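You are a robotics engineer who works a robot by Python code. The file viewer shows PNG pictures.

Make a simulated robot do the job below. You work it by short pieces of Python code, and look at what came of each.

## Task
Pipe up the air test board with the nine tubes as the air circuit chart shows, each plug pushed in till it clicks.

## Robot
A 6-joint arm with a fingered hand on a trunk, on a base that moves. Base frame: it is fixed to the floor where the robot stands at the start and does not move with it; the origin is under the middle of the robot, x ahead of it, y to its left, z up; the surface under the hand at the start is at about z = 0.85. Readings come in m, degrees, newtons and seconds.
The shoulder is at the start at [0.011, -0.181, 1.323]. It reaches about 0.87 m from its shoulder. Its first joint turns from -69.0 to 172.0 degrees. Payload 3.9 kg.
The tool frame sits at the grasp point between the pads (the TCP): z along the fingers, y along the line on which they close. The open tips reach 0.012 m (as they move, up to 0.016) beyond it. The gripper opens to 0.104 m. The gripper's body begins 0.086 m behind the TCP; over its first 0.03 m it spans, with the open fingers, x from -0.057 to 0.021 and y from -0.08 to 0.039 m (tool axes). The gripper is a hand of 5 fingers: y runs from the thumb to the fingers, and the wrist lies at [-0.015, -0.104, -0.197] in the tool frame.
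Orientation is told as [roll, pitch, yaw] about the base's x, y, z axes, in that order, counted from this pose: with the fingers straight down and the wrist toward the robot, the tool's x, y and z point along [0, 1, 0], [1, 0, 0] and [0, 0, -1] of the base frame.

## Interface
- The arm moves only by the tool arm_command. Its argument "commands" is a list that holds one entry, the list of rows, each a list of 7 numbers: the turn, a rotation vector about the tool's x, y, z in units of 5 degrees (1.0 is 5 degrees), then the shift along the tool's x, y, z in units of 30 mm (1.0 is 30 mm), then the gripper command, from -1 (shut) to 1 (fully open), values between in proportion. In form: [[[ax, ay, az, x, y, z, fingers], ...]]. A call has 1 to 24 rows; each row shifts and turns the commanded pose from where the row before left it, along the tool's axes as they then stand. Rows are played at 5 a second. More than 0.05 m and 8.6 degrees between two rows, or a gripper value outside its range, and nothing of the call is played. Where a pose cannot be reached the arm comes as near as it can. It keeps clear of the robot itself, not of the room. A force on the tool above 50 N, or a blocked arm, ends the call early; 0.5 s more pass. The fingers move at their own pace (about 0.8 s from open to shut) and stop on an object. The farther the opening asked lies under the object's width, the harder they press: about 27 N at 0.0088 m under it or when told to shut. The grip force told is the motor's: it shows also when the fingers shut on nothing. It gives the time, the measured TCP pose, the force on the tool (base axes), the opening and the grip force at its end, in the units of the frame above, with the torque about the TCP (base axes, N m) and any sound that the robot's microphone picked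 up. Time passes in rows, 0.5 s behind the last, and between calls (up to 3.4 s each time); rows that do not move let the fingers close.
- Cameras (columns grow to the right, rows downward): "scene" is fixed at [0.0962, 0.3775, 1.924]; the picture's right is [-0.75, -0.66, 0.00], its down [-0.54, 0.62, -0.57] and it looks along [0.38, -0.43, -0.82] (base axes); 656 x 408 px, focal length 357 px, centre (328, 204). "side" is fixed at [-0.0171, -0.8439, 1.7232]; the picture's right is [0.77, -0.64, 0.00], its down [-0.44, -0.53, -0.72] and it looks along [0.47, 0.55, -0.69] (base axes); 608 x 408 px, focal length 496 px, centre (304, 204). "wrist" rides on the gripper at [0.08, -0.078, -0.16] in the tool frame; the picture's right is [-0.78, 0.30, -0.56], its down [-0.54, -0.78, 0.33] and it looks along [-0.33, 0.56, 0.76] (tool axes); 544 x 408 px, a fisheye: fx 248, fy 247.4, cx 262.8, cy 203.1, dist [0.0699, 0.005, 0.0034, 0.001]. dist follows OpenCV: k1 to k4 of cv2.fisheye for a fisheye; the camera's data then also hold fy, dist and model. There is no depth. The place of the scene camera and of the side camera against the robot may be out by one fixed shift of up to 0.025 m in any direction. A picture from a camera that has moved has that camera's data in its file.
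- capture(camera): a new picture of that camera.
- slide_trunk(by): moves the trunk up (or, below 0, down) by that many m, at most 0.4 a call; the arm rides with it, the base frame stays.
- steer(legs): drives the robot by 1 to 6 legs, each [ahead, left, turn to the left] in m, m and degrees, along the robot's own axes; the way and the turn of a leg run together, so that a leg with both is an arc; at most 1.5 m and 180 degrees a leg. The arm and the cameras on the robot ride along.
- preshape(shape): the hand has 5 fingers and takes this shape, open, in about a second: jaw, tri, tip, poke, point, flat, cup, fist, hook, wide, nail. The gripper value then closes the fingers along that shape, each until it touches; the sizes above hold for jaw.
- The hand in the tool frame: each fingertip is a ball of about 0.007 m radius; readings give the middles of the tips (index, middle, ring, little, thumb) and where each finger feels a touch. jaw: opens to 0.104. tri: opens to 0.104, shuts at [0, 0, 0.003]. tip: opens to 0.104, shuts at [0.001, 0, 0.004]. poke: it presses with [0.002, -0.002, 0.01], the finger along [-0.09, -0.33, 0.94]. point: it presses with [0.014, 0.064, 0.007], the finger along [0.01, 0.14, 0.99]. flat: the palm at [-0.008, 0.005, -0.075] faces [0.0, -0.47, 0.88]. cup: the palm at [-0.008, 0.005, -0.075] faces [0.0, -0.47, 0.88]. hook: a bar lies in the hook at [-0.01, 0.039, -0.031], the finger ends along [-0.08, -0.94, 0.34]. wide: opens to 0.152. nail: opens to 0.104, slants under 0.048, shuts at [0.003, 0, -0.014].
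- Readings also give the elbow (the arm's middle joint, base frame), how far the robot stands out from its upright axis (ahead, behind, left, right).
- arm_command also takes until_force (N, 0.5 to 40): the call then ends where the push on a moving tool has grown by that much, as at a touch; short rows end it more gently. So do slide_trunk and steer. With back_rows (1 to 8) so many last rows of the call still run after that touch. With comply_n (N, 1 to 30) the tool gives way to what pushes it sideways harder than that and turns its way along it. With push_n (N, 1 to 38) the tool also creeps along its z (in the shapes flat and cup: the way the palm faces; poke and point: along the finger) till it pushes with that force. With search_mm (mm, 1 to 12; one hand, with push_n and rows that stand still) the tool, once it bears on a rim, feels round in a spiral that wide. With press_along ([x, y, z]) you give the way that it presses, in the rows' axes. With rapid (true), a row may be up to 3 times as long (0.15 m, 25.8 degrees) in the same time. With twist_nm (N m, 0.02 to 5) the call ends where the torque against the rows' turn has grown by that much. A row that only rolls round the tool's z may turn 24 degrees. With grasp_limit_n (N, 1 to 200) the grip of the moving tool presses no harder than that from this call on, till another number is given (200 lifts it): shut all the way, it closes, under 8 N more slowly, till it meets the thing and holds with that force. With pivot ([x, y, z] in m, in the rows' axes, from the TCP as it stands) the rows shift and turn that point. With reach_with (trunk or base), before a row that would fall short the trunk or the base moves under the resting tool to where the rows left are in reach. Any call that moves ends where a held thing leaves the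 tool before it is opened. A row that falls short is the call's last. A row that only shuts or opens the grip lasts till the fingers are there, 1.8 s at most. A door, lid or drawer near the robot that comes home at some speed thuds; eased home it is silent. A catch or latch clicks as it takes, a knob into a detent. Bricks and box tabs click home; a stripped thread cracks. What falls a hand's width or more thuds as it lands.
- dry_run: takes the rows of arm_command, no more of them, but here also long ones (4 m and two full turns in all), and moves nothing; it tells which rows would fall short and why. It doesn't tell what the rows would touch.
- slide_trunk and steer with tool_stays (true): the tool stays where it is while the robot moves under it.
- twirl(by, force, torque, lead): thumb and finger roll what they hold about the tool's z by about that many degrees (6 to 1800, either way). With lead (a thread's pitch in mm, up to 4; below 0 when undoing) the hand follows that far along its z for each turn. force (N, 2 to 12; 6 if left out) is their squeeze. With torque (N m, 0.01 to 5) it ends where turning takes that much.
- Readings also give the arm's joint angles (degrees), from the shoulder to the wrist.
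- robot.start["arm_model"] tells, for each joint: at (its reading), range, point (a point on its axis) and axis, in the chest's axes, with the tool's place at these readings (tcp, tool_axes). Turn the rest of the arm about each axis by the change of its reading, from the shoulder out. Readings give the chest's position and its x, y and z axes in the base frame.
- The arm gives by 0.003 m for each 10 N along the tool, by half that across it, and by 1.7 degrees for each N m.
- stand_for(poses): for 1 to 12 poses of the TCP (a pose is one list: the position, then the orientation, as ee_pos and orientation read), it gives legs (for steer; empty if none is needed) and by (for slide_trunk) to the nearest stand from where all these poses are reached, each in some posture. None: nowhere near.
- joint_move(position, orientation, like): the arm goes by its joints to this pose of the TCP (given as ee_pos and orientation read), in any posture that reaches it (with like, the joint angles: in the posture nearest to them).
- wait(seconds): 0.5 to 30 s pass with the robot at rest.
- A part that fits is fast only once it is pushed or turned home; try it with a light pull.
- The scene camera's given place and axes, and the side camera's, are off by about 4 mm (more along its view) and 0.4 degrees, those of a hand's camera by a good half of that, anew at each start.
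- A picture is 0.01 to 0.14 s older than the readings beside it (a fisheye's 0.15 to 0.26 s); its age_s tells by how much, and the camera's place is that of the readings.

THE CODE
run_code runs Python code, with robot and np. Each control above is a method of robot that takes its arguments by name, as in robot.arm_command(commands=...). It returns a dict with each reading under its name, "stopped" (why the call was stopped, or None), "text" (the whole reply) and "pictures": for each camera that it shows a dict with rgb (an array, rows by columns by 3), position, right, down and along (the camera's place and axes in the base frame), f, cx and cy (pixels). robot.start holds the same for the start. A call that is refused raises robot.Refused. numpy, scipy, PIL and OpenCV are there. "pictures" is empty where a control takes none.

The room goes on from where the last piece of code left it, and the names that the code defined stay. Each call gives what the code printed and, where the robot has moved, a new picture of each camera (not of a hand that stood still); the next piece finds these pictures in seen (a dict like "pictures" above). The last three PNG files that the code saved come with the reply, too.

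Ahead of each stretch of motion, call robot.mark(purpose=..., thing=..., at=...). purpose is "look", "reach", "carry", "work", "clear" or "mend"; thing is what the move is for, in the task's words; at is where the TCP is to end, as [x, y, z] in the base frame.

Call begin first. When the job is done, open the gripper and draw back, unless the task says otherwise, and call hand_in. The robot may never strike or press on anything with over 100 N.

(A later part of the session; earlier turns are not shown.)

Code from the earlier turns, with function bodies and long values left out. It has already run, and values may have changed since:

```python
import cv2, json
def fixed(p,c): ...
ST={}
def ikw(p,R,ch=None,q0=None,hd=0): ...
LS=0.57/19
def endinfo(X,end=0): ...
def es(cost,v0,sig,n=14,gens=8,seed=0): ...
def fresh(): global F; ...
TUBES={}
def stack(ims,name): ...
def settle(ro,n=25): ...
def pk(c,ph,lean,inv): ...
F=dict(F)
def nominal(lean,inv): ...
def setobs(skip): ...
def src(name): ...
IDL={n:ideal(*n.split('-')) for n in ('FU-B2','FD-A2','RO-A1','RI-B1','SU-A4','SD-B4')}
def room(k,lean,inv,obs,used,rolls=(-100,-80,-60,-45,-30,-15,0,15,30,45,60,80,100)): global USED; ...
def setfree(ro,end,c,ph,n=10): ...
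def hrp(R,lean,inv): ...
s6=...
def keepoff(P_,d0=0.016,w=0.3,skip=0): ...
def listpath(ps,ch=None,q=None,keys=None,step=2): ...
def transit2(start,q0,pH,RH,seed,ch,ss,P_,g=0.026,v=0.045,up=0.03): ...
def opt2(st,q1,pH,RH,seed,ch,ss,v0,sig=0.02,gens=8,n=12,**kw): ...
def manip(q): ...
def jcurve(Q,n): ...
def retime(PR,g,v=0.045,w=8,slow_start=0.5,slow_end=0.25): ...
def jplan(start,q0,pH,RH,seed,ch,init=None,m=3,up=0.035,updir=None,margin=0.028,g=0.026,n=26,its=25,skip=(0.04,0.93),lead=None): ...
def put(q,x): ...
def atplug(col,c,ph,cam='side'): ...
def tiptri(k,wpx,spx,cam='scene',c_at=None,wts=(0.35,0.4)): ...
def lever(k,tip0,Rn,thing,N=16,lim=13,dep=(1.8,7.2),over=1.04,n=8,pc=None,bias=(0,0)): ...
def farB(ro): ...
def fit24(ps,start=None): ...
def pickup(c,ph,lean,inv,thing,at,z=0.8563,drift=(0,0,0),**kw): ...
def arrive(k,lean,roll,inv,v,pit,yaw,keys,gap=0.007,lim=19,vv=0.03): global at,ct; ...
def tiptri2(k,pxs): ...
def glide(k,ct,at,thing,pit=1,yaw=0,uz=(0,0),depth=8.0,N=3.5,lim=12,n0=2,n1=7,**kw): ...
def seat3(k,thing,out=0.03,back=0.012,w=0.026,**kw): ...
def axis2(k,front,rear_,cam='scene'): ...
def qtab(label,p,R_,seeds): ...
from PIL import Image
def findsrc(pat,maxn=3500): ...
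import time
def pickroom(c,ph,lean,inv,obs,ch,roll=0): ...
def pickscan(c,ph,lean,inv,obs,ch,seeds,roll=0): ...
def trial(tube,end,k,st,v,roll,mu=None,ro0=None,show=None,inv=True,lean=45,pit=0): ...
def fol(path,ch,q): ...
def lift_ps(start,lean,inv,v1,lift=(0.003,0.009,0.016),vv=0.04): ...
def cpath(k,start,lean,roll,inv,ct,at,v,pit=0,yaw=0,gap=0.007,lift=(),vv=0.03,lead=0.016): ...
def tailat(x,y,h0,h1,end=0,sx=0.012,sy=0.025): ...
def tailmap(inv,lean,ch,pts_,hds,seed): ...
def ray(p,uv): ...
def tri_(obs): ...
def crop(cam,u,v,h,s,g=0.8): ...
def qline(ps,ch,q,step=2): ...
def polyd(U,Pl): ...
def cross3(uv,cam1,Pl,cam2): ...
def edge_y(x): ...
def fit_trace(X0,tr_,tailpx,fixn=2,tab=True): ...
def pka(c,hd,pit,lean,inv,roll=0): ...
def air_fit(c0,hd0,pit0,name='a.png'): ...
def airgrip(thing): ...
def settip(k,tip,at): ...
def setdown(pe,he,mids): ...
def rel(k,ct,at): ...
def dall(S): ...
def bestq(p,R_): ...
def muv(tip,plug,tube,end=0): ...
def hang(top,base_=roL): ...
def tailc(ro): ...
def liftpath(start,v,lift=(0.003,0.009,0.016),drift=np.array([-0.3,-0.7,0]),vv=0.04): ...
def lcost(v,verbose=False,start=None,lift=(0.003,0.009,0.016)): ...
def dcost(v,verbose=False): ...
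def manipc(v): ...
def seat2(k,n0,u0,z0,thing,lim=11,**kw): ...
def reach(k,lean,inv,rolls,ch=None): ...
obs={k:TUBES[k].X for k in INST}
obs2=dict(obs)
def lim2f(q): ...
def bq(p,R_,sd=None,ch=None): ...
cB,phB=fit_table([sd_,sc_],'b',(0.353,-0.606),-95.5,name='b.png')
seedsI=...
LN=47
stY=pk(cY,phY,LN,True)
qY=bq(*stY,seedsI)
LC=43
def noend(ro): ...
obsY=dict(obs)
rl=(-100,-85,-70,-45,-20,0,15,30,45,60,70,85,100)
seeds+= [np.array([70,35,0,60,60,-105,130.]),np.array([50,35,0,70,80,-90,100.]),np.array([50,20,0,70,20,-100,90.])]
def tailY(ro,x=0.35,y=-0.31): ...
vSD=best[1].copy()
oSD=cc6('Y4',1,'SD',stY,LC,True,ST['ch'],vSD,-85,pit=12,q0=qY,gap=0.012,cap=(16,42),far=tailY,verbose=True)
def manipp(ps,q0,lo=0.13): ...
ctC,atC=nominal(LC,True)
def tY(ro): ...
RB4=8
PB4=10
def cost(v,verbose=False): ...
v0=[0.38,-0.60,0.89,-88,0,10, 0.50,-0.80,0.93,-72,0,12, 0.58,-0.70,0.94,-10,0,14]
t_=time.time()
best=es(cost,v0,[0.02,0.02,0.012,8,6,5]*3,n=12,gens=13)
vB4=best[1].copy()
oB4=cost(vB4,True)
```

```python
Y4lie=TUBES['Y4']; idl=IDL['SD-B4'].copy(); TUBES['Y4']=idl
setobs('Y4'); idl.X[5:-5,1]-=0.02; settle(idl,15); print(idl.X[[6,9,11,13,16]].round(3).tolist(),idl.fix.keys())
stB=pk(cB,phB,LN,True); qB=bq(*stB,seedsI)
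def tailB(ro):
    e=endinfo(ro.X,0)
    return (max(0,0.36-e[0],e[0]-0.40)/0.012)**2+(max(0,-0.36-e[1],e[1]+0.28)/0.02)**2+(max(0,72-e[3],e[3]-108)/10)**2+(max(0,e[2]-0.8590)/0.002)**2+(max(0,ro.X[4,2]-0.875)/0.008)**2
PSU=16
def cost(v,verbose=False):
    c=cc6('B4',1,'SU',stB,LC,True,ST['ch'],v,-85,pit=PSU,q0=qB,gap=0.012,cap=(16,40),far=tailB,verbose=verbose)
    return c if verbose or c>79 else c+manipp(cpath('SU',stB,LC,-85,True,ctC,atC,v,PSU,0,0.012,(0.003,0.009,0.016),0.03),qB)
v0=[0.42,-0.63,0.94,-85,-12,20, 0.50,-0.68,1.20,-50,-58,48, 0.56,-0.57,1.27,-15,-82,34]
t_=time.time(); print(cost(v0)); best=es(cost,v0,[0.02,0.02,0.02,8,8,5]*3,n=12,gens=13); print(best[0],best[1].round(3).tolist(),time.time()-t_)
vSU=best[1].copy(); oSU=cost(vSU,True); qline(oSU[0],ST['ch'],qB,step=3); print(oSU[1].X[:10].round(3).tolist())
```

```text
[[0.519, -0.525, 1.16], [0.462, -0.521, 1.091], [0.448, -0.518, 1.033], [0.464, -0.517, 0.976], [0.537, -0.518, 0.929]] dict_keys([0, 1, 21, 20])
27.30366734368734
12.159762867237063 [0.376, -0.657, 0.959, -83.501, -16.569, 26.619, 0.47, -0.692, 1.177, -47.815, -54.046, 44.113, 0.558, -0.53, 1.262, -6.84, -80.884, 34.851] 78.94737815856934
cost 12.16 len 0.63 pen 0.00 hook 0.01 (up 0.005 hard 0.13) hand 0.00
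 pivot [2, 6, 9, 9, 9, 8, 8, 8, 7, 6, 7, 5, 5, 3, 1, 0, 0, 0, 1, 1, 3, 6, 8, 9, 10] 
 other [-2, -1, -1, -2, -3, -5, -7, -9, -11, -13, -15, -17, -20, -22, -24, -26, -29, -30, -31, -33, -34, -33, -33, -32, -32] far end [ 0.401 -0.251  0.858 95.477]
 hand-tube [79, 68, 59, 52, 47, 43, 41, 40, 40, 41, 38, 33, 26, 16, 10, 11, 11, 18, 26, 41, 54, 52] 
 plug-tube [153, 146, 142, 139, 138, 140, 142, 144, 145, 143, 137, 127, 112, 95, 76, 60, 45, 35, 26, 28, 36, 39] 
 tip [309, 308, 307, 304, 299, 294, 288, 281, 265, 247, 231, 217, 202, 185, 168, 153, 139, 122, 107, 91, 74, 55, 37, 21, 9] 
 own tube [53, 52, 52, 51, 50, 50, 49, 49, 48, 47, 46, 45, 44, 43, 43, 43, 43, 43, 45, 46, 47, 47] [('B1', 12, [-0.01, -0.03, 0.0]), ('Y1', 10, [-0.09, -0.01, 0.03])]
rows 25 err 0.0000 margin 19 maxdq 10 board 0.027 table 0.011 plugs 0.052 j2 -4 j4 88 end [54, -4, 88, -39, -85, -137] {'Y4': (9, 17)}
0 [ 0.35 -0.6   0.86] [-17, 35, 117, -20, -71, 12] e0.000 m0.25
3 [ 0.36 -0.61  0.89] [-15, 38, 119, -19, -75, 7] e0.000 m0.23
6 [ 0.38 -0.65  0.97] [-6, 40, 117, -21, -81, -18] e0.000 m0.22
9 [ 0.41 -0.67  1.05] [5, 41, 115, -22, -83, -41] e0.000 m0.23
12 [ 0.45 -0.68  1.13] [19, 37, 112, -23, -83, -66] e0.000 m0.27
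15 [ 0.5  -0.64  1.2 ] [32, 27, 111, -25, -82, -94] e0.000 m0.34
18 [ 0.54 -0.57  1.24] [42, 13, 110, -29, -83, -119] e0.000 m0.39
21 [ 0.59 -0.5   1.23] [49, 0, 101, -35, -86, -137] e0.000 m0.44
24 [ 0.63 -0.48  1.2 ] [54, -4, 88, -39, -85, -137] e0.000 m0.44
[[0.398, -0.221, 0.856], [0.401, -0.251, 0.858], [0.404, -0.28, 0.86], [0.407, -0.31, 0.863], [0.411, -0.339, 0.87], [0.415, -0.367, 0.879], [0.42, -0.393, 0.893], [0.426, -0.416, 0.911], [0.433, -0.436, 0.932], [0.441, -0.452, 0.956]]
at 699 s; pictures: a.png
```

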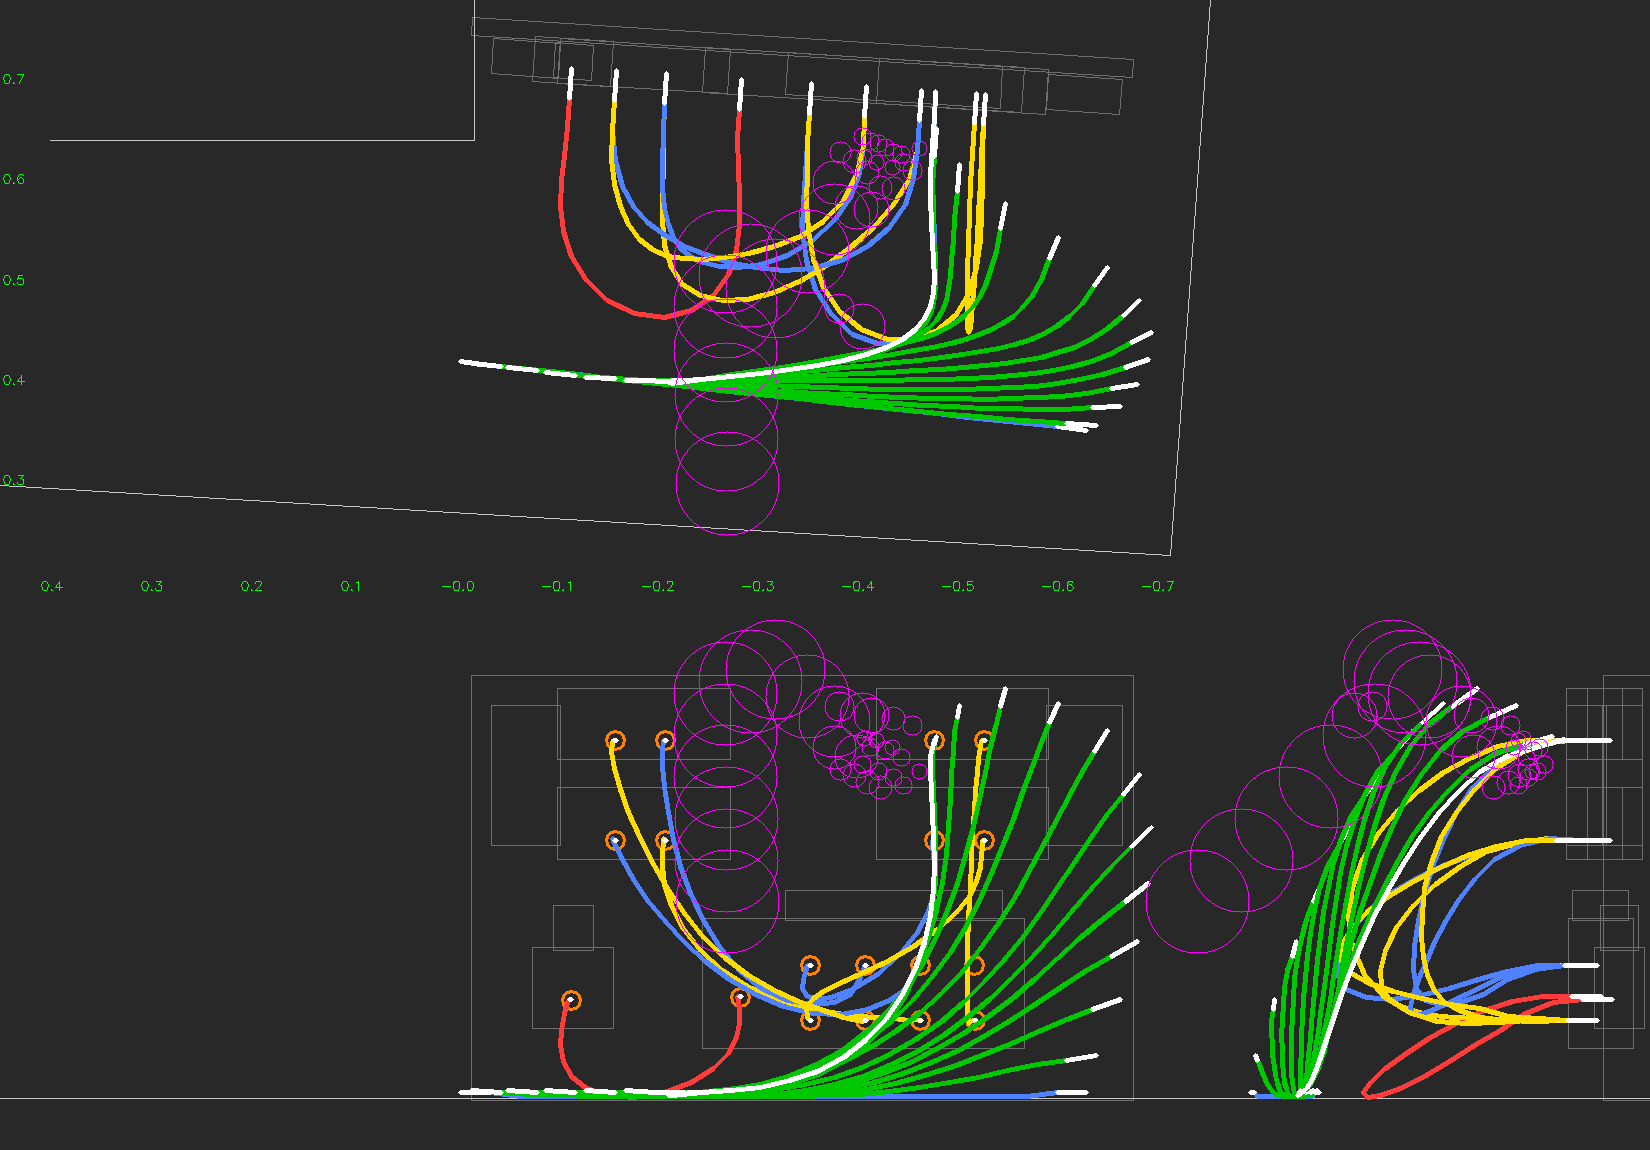

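```python
TUBES['Y4']=Y4lie
import inspect
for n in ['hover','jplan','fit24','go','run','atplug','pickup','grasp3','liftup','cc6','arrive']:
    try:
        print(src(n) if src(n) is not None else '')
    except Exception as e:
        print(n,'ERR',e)
```

```text
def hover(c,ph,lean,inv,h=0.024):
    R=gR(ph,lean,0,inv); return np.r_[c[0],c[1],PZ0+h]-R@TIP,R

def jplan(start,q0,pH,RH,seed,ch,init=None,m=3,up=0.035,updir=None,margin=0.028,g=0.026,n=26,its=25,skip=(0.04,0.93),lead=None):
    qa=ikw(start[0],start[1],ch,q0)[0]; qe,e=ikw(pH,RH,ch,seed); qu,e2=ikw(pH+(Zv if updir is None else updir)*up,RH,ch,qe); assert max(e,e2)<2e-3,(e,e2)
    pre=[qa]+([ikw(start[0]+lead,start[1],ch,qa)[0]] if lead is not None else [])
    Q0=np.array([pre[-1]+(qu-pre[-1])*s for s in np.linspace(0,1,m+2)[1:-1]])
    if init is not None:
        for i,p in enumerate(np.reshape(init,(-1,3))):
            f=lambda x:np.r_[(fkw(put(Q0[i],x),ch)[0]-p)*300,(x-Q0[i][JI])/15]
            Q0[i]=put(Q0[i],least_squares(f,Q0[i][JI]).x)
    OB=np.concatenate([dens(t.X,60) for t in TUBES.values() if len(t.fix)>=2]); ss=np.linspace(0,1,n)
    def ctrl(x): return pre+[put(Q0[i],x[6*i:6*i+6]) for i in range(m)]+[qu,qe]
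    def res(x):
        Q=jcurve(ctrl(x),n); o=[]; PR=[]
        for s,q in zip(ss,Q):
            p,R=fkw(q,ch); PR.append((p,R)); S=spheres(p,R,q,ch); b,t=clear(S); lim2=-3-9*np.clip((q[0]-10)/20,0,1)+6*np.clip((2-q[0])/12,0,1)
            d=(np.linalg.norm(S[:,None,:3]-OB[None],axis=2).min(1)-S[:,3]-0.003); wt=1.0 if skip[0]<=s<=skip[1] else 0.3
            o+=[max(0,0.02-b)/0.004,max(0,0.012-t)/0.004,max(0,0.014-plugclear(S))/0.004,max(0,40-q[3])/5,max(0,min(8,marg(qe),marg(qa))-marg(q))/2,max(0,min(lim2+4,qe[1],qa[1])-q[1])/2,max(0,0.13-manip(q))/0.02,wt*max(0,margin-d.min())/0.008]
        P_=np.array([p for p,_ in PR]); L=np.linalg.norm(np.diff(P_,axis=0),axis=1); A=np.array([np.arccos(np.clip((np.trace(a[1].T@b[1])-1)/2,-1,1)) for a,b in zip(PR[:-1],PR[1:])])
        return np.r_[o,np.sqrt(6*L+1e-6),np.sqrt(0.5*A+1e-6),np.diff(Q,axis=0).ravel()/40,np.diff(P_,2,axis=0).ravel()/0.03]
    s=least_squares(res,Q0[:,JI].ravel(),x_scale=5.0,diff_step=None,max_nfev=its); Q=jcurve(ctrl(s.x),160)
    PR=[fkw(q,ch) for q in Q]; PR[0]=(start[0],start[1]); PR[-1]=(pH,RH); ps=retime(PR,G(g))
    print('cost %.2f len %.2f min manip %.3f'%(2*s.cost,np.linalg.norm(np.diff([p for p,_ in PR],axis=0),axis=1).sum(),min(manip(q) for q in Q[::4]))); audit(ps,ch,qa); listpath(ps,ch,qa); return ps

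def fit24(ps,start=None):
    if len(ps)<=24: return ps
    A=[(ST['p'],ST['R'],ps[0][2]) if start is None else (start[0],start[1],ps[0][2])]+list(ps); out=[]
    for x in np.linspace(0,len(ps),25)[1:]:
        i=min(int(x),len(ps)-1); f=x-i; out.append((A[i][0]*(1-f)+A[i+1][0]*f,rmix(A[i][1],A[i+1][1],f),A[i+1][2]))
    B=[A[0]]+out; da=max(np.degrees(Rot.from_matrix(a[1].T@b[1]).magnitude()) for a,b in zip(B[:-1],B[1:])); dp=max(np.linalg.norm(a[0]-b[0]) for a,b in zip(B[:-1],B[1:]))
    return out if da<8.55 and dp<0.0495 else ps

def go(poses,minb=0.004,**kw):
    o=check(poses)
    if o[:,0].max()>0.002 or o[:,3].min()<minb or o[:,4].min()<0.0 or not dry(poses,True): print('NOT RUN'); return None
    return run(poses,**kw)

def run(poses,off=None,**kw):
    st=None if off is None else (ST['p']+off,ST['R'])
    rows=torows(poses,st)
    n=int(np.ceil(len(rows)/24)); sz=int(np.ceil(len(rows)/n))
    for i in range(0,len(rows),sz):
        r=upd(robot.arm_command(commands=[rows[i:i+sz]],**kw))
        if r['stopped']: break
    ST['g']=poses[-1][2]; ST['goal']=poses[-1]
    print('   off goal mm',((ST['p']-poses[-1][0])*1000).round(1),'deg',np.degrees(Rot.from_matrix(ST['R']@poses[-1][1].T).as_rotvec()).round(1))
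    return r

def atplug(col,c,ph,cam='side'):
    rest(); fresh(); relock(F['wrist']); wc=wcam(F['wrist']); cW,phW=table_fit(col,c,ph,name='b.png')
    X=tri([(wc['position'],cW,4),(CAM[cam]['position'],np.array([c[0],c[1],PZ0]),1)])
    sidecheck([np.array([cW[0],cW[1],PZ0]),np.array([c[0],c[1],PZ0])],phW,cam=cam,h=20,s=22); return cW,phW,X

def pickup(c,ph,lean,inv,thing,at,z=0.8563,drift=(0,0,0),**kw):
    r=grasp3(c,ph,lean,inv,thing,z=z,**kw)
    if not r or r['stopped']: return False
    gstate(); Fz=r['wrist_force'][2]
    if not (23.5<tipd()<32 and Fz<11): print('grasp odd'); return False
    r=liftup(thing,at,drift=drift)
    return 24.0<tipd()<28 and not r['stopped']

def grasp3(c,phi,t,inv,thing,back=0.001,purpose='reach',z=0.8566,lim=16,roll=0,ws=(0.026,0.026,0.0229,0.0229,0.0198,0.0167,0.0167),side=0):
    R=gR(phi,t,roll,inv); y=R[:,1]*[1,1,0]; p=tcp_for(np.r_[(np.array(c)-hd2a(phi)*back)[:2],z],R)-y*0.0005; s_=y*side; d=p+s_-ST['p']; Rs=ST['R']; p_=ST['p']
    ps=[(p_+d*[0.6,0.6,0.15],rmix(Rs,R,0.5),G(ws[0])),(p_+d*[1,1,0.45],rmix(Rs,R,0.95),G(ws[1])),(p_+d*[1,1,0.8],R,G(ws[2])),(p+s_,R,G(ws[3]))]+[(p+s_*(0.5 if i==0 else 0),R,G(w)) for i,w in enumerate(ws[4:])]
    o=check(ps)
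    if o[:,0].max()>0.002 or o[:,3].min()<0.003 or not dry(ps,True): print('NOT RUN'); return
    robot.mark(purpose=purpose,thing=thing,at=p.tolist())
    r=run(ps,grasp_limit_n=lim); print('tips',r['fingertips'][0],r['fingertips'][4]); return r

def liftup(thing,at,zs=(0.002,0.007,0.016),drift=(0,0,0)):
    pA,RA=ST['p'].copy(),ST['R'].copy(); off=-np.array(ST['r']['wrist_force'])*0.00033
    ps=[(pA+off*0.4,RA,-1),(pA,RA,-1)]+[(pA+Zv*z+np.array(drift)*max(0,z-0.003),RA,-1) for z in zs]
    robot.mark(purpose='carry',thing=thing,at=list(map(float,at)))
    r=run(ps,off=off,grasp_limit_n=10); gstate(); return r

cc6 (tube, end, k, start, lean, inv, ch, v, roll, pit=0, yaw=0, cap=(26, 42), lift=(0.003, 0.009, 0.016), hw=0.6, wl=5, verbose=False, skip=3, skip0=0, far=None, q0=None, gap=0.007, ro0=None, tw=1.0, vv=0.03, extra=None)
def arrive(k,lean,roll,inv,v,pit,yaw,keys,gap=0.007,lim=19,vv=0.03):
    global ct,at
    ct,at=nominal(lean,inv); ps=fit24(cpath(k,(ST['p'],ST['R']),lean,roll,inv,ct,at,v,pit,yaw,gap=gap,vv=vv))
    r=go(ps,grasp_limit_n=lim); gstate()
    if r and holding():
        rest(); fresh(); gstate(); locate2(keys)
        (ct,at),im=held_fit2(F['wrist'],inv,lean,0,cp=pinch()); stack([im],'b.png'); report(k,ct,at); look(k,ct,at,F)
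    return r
at 699 s; pictures: none, as the robot has not moved
```

```python
import re
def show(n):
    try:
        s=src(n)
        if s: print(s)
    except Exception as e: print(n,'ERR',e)
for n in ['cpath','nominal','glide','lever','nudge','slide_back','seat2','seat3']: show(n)
```

```text
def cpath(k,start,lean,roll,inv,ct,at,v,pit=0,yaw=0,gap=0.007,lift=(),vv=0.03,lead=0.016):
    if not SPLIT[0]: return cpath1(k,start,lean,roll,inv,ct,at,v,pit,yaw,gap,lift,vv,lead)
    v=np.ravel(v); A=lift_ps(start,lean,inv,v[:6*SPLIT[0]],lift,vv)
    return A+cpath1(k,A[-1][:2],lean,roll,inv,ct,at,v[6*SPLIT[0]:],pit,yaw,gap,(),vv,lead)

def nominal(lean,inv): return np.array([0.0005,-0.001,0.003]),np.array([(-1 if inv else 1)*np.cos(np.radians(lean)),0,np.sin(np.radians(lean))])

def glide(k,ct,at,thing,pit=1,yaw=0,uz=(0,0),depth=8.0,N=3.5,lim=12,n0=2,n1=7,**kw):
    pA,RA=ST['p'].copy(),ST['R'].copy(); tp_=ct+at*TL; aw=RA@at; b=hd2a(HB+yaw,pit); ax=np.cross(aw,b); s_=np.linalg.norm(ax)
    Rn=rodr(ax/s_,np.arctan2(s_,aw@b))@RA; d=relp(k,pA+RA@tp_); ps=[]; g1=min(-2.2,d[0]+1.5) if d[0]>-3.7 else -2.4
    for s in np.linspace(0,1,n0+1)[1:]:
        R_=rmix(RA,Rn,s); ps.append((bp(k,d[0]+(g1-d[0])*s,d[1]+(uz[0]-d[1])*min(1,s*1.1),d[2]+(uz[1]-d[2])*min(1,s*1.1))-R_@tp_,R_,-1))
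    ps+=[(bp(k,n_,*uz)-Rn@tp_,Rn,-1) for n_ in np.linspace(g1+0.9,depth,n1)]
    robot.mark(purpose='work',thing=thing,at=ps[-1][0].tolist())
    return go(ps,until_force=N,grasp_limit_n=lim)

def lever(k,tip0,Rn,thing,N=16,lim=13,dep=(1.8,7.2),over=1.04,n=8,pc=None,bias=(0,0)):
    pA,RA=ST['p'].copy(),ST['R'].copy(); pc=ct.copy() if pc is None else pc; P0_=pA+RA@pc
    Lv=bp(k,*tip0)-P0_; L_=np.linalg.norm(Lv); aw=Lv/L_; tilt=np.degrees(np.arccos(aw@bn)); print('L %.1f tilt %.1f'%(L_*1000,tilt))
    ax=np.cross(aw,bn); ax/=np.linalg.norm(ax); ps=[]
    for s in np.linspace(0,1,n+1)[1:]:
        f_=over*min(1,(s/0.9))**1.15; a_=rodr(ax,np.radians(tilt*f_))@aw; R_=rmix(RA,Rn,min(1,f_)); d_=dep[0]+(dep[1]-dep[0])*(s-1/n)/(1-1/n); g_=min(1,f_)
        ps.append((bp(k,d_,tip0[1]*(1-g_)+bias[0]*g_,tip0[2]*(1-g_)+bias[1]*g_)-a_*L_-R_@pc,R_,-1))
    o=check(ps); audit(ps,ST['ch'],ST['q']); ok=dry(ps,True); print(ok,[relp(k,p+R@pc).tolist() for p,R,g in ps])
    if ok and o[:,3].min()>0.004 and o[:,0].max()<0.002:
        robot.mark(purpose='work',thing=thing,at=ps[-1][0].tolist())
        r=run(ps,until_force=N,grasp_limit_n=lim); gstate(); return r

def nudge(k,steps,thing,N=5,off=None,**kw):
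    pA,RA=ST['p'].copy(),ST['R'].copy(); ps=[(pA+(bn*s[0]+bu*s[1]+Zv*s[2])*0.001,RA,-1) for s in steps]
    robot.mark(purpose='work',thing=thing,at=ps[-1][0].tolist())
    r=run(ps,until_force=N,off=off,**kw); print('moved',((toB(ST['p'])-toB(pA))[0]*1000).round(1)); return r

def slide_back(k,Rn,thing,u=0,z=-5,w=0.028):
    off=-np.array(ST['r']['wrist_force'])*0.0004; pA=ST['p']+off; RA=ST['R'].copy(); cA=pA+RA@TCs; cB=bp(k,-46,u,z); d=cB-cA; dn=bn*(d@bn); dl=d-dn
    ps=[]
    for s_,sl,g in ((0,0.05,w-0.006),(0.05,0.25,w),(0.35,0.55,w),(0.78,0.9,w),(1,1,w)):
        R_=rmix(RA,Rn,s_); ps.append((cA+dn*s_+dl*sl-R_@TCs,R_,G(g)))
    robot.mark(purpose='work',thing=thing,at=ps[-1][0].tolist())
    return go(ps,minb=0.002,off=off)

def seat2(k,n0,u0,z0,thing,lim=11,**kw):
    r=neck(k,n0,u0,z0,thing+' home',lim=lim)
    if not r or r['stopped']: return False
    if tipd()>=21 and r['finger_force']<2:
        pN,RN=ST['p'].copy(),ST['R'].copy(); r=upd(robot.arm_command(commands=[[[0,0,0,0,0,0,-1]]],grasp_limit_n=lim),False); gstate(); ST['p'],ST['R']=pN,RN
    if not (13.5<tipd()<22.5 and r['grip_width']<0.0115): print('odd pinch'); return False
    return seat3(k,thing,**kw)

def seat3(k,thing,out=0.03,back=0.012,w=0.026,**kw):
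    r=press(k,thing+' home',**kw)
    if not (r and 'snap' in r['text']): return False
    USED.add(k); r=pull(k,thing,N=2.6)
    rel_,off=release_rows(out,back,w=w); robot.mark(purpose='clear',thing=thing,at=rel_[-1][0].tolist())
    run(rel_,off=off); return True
at 699 s; pictures: none, as the robot has not moved
```

```python
print(s6[s6.find('def cc6'):])
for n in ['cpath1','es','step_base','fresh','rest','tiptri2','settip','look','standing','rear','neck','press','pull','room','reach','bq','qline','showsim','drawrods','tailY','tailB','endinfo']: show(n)
fresh()
stack([F['scene']['rgb']],'a.png') if False else None
```

```text
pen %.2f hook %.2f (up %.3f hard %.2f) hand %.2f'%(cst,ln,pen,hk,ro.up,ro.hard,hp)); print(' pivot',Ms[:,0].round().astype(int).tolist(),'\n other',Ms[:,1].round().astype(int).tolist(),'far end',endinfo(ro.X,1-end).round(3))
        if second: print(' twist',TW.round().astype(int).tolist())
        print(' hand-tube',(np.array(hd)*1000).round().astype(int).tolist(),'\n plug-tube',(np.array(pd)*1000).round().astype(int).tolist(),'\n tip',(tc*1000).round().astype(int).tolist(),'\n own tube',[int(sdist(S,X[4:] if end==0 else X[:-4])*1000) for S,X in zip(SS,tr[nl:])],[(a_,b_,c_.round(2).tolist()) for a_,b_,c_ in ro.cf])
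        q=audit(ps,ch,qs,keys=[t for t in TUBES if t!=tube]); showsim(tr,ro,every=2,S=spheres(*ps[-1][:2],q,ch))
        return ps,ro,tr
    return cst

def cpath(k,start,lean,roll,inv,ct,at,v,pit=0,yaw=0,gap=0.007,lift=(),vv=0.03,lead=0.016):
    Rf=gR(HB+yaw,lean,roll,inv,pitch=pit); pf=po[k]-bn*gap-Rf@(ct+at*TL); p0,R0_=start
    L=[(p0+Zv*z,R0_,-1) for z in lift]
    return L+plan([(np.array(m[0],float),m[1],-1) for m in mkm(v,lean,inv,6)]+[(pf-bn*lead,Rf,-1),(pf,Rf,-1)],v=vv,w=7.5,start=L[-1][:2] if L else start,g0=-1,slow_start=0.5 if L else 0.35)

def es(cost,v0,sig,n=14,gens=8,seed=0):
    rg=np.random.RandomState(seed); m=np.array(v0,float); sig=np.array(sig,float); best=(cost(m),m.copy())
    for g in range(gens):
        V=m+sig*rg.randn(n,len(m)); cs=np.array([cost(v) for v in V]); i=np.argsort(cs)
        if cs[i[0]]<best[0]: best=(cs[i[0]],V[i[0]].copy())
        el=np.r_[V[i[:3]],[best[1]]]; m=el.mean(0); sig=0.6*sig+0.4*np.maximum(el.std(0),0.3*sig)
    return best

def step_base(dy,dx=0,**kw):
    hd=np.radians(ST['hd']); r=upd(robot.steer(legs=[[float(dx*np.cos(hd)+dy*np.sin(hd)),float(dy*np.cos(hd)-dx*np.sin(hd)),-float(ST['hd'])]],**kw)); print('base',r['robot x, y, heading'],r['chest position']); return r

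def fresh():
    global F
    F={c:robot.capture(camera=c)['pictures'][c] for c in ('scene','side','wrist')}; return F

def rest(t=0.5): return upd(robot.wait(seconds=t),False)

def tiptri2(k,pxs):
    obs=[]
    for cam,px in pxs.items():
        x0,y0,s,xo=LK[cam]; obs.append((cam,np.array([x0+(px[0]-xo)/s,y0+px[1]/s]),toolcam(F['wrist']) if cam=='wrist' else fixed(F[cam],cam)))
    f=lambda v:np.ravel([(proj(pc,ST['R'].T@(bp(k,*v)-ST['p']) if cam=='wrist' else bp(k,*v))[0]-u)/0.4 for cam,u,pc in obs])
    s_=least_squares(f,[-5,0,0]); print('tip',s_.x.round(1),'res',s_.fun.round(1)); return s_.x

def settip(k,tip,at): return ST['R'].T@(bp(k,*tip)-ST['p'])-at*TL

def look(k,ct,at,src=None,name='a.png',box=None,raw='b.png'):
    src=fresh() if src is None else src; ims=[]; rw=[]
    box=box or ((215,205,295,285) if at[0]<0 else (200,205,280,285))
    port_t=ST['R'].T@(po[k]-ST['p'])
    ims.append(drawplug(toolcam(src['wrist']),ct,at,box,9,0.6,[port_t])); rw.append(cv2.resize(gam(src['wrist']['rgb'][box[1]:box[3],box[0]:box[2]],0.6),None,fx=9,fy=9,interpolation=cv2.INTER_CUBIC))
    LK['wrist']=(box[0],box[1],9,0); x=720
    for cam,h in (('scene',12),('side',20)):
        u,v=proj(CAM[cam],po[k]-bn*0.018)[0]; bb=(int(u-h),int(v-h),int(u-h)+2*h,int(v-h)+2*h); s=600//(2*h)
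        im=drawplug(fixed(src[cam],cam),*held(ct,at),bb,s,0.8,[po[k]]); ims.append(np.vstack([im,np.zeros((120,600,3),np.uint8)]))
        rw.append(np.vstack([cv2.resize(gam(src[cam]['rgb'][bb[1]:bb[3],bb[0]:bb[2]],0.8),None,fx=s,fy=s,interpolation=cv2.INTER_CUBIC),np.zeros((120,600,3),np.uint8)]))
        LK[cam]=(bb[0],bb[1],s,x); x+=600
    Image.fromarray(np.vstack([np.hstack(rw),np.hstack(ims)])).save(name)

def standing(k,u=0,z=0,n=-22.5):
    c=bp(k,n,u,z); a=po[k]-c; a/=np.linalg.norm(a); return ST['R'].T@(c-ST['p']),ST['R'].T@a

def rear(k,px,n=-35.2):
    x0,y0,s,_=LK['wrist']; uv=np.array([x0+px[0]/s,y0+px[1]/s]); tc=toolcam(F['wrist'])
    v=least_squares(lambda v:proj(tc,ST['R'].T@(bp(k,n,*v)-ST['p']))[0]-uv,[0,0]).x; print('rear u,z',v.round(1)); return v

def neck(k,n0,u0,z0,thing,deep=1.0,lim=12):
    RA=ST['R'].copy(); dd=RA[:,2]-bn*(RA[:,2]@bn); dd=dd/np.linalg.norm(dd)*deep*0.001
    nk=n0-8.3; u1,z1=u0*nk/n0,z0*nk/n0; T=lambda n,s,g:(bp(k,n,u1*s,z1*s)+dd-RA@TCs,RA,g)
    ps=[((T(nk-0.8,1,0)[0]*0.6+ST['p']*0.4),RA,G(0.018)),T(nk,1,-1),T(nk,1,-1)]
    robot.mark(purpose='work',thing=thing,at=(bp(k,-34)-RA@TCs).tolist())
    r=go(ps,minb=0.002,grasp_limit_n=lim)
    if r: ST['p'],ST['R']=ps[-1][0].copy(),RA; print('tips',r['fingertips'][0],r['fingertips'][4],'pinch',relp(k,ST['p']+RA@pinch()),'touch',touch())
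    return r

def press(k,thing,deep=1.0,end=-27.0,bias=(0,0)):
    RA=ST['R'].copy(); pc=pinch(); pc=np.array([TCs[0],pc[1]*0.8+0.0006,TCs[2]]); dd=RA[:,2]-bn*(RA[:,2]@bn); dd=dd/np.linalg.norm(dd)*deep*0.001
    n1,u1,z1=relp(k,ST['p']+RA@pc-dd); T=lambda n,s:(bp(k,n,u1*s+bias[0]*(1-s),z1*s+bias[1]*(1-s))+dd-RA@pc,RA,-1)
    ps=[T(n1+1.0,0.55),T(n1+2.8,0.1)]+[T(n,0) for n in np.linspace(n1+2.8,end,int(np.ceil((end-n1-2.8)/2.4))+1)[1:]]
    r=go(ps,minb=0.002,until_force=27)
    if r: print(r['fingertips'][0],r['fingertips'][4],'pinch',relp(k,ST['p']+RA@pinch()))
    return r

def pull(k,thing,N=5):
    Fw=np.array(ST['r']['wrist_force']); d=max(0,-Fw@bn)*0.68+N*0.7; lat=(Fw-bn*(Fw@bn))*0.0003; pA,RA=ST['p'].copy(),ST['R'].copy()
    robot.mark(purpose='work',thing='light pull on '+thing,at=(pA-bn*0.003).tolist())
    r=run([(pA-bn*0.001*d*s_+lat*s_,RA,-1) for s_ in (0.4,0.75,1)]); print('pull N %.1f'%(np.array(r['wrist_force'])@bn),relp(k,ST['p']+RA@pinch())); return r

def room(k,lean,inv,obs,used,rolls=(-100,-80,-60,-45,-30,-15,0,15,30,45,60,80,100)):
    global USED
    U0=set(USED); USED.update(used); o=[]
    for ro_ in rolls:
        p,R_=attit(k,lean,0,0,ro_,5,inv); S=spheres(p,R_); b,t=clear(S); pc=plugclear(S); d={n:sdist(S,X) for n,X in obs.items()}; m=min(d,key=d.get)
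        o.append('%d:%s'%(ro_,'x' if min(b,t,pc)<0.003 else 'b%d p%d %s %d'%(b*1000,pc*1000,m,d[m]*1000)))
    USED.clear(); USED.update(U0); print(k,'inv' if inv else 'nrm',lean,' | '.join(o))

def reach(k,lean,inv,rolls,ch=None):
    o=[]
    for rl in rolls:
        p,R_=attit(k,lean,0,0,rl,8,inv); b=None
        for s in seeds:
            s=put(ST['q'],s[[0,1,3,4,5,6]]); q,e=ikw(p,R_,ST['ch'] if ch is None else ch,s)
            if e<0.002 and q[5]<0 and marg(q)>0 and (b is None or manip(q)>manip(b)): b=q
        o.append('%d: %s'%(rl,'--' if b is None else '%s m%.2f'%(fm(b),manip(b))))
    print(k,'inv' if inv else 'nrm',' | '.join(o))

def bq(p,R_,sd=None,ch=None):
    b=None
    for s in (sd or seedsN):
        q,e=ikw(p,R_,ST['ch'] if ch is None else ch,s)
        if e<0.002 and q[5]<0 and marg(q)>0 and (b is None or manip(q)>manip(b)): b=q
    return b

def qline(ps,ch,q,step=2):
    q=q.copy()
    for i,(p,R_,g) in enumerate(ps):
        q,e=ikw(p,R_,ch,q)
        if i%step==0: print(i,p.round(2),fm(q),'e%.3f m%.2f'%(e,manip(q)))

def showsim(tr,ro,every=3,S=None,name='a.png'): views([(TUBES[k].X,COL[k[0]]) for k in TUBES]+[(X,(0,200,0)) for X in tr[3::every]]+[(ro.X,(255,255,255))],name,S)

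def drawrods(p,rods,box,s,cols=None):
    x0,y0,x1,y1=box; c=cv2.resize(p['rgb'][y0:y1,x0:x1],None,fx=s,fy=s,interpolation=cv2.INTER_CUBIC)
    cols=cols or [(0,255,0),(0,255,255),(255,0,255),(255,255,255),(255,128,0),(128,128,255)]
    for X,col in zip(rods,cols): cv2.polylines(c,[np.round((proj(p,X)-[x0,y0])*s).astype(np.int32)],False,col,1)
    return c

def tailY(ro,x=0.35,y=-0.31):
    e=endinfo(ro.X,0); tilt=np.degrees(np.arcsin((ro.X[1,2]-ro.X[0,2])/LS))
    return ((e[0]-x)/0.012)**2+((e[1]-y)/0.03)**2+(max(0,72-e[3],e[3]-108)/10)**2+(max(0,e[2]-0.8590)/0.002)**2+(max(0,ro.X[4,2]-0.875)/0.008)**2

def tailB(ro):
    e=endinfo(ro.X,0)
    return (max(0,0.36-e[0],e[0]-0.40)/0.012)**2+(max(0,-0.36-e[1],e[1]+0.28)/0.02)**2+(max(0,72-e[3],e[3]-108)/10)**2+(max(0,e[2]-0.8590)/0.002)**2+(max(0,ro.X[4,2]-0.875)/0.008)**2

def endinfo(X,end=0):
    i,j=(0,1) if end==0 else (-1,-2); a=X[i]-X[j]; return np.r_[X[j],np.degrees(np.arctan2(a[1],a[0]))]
at 699 s; pictures: none, as the robot has not moved
```

```python
sc_,sd_=fixed(F['scene'],'scene'),fixed(F['side'],'side')
Image.fromarray(cv2.resize(F['scene']['rgb'],None,fx=2.4,fy=2.4,interpolation=cv2.INTER_CUBIC)).save('a.png')
Image.fromarray(cv2.resize(F['side']['rgb'],None,fx=2.4,fy=2.4,interpolation=cv2.INTER_CUBIC)).save('b.png')
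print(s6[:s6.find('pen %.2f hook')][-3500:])
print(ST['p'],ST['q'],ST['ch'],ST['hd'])
```

```text
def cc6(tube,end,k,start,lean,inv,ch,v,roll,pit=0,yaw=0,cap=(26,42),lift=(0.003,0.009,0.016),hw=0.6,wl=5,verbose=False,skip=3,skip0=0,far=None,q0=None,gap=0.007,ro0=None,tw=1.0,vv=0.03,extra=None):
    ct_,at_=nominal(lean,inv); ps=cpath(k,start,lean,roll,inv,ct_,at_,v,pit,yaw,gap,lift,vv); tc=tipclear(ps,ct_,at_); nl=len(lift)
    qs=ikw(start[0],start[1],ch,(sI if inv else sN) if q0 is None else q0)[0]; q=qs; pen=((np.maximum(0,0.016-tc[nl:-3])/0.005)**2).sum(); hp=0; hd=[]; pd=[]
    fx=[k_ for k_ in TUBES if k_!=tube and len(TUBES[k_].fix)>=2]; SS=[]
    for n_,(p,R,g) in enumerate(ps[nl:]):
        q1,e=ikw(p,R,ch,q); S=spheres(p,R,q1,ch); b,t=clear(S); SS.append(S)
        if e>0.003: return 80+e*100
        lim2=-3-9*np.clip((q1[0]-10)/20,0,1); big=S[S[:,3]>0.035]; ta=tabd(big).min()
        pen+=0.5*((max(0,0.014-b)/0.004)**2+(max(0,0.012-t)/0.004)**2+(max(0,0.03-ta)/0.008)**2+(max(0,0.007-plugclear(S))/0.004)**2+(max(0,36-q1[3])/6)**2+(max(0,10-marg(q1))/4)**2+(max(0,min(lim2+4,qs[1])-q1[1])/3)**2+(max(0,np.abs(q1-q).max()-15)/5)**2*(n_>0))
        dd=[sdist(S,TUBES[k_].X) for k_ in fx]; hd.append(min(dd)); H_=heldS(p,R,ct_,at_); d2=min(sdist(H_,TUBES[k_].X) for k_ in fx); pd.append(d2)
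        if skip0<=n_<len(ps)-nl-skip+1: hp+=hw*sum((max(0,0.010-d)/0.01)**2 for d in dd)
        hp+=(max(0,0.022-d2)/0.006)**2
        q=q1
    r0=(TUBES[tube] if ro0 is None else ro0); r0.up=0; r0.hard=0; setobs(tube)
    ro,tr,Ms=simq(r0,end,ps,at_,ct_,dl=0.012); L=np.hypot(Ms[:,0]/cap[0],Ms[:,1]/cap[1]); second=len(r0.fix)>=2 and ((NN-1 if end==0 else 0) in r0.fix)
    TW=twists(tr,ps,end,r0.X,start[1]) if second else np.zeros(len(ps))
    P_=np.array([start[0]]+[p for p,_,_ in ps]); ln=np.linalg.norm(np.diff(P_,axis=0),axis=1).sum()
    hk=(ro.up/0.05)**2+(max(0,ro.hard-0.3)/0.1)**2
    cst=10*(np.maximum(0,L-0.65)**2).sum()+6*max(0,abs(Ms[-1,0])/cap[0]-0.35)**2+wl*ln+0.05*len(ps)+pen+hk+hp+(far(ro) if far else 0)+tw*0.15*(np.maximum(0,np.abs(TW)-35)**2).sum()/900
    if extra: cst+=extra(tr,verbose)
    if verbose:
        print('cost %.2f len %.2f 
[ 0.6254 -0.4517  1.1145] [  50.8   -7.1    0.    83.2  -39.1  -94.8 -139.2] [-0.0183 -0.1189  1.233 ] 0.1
at 699 s; pictures: a.png, b.png
```

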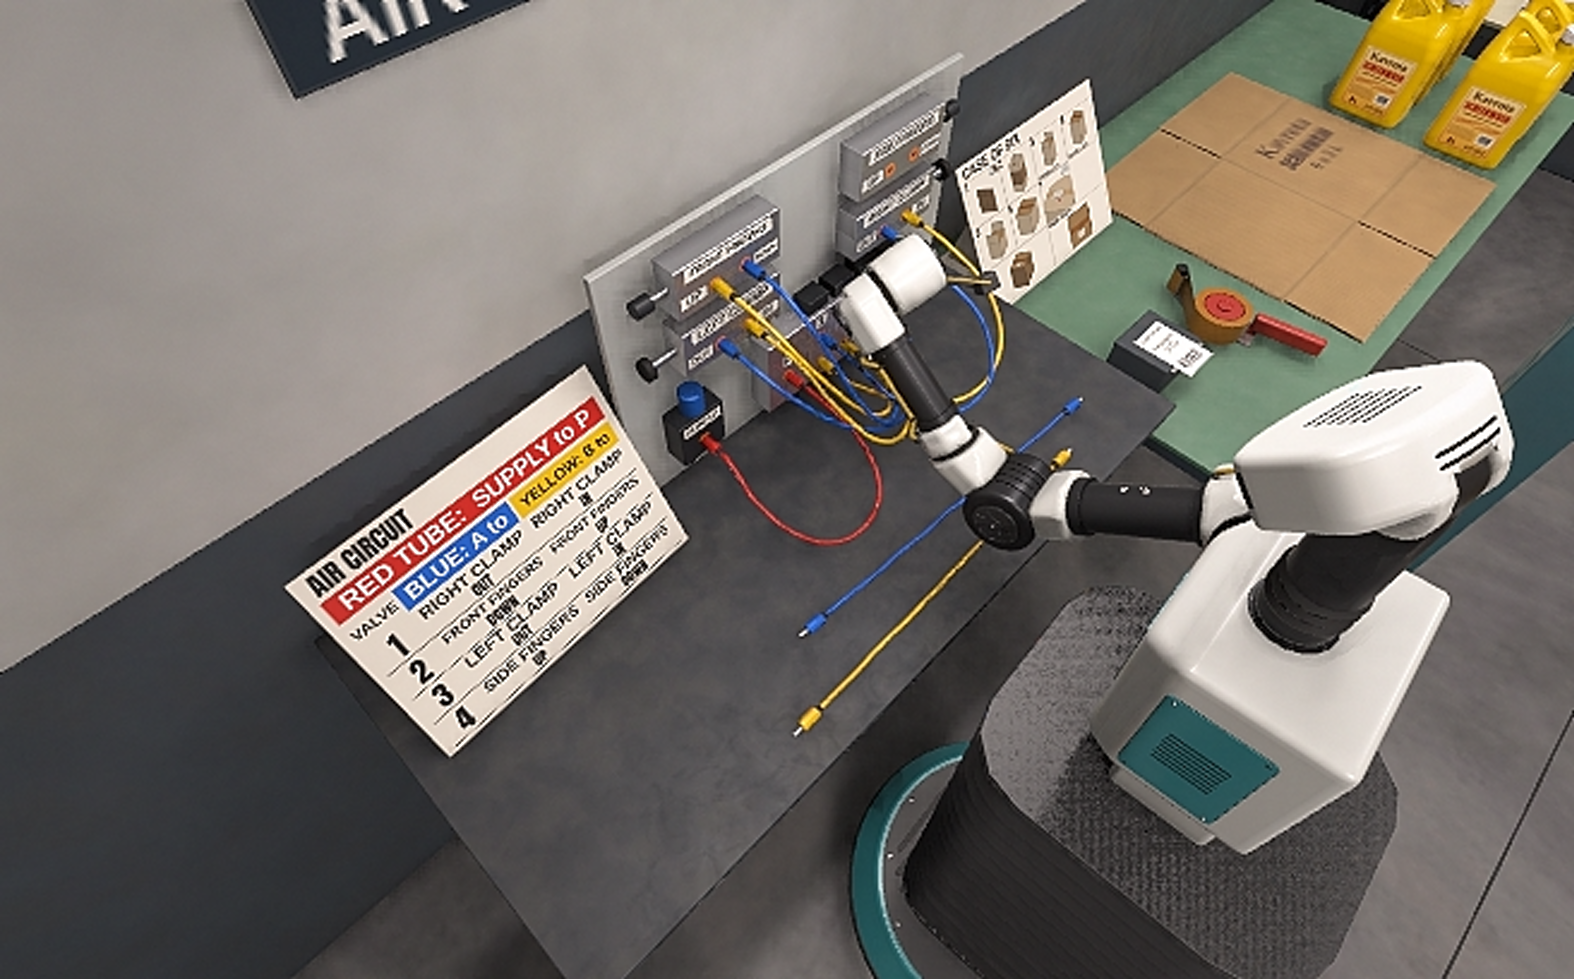

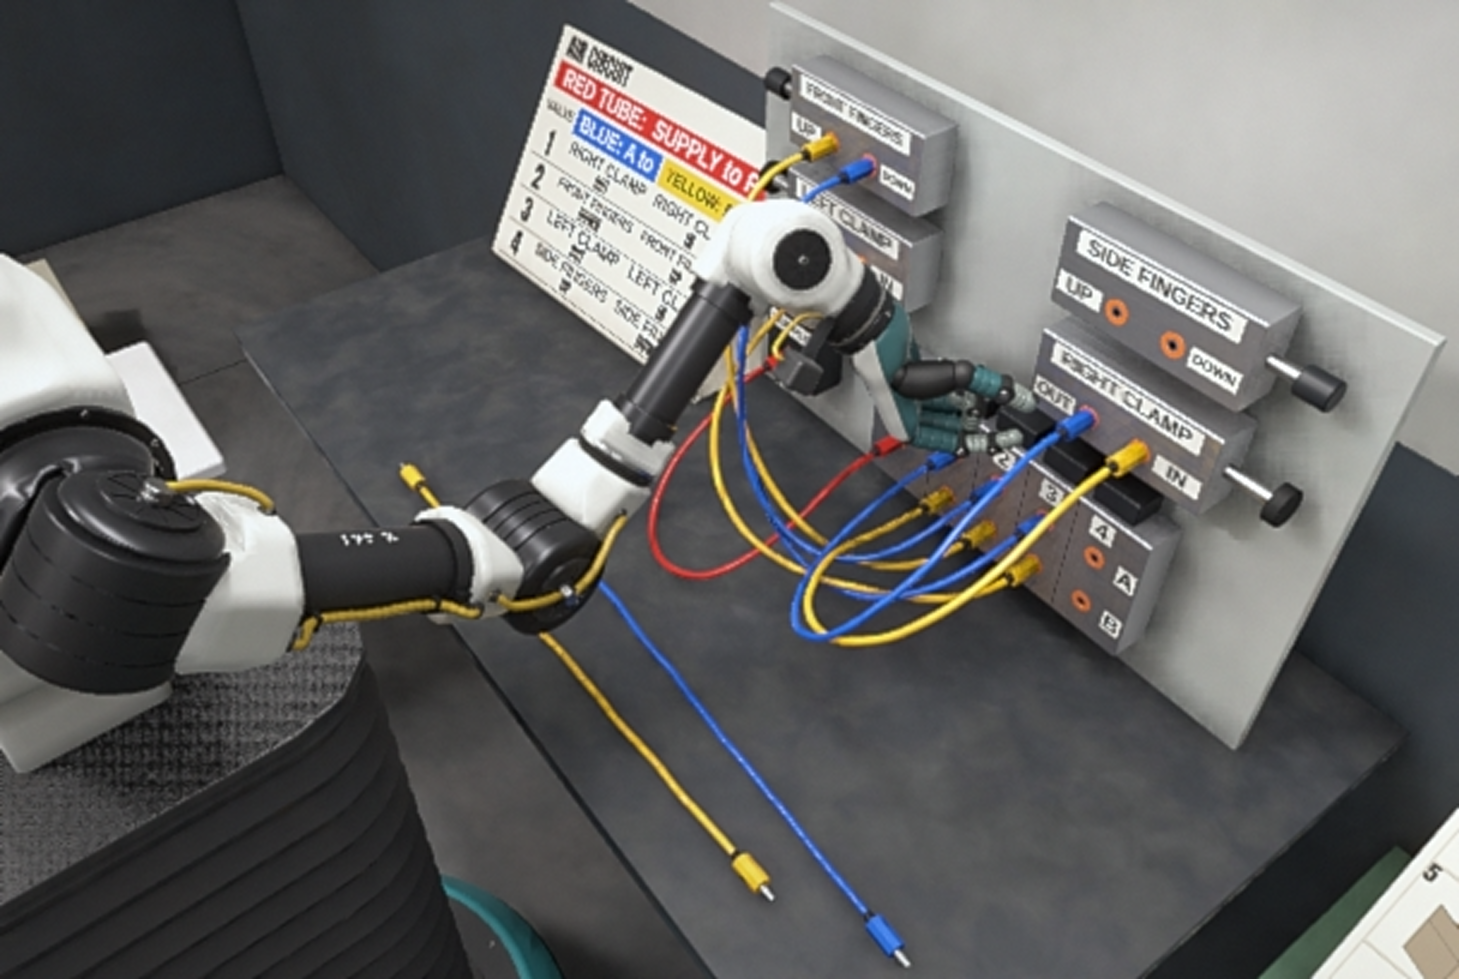

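```python
LC=42; RB4=5; PB4=16; ctC,atC=nominal(LC,True)
def tY2(ro):
    e=endinfo(ro.X,0); return (max(0,0.345-e[0])/0.015)**2+(max(0,e[3]-105)/10)**2+(max(0,e[1]+0.16)/0.03)**2
def cost(v,verbose=False):
    c=cc6('Y4',1,'B4',stY,LC,True,ST['ch'],v,RB4,pit=PB4,q0=qY,gap=0.012,cap=(16,40),far=tY2,verbose=verbose)
    return c if verbose or c>79 else c+manipp(cpath('B4',stY,LC,RB4,True,ctC,atC,v,PB4,0,0.012,(0.003,0.009,0.016),0.03),qY)
v0=[0.43,-0.575,0.885,-66,4,18, 0.592,-0.658,0.924,-31,-8,20]
t_=time.time(); print(cost(v0)); best=es(cost,v0,[0.02,0.02,0.012,8,6,5]*2,n=12,gens=13); print(best[0],best[1].round(3).tolist(),time.time()-t_)
vB4=best[1].copy(); oB4=cost(vB4,True); qline(oB4[0],ST['ch'],qY,step=3); print(oB4[1].X[:4].round(3))
```

```text
7.30019685966451
4.75518158346362 [0.469, -0.616, 0.871, -71.197, -1.353, 3.157, 0.594, -0.684, 0.899, -13.99, -20.185, 16.96] 52.55598163604736
cost 4.76 len 0.49 pen 0.03 hook 0.00 (up 0.000 hard 0.00) hand 0.00
 pivot [0, 5, 8, 8, 8, 7, 7, 6, 6, 4, 3, 1, 0, -2, -2, -1, 5, 10, 11, 12, 11, 11] 
 other [-1, -1, -1, 1, 1, 1, 1, -1, -3, -6, -9, -13, -18, -21, -25, -27, -17, -2, 5, 9, 10, 6] far end [ 0.343 -0.152  0.858 89.614]
 hand-tube [87, 76, 68, 62, 61, 60, 61, 57, 50, 47, 49, 52, 59, 61, 57, 50, 41, 27, 20] 
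 plug-tube [159, 155, 155, 158, 163, 171, 181, 192, 196, 197, 198, 195, 184, 161, 130, 100, 71, 51, 44] 
 tip [326, 325, 324, 308, 288, 269, 252, 235, 212, 190, 171, 156, 143, 124, 107, 90, 77, 49, 30, 24, 18, 9] 
 own tube [54, 54, 54, 54, 53, 52, 51, 49, 47, 45, 43, 42, 42, 46, 51, 55, 57, 57, 56] []
rows 22 err 0.0000 margin 14 maxdq 16 board 0.044 table 0.011 plugs 0.025 j2 8 j4 71 end [32, 40, 71, 91, -64, -125] {'Y2': (19, 21), 'B4': (19, 4)}
0 [ 0.31 -0.5   0.86] [-21, 8, 128, -37, -67, -7] e0.000 m0.31
3 [ 0.33 -0.51  0.88] [-19, 14, 129, -31, -70, -7] e0.000 m0.28
6 [ 0.4  -0.57  0.87] [-13, 32, 119, -13, -63, -6] e0.000 m0.26
9 [ 0.47 -0.62  0.88] [-5, 42, 106, 7, -48, -23] e0.000 m0.29
12 [ 0.54 -0.65  0.89] [6, 46, 93, 37, -40, -64] e0.000 m0.30
15 [ 0.58 -0.65  0.9 ] [20, 47, 80, 70, -48, -110] e0.000 m0.27
18 [ 0.61 -0.57  0.92] [27, 45, 76, 87, -59, -123] e0.000 m0.27
21 [ 0.63 -0.52  0.92] [32, 40, 71, 91, -64, -125] e0.000 m0.26
[[ 0.343 -0.122  0.86 ]
 [ 0.343 -0.152  0.858]
 [ 0.342 -0.182  0.856]
 [ 0.342 -0.212  0.855]]
at 699 s; pictures: a.png
```

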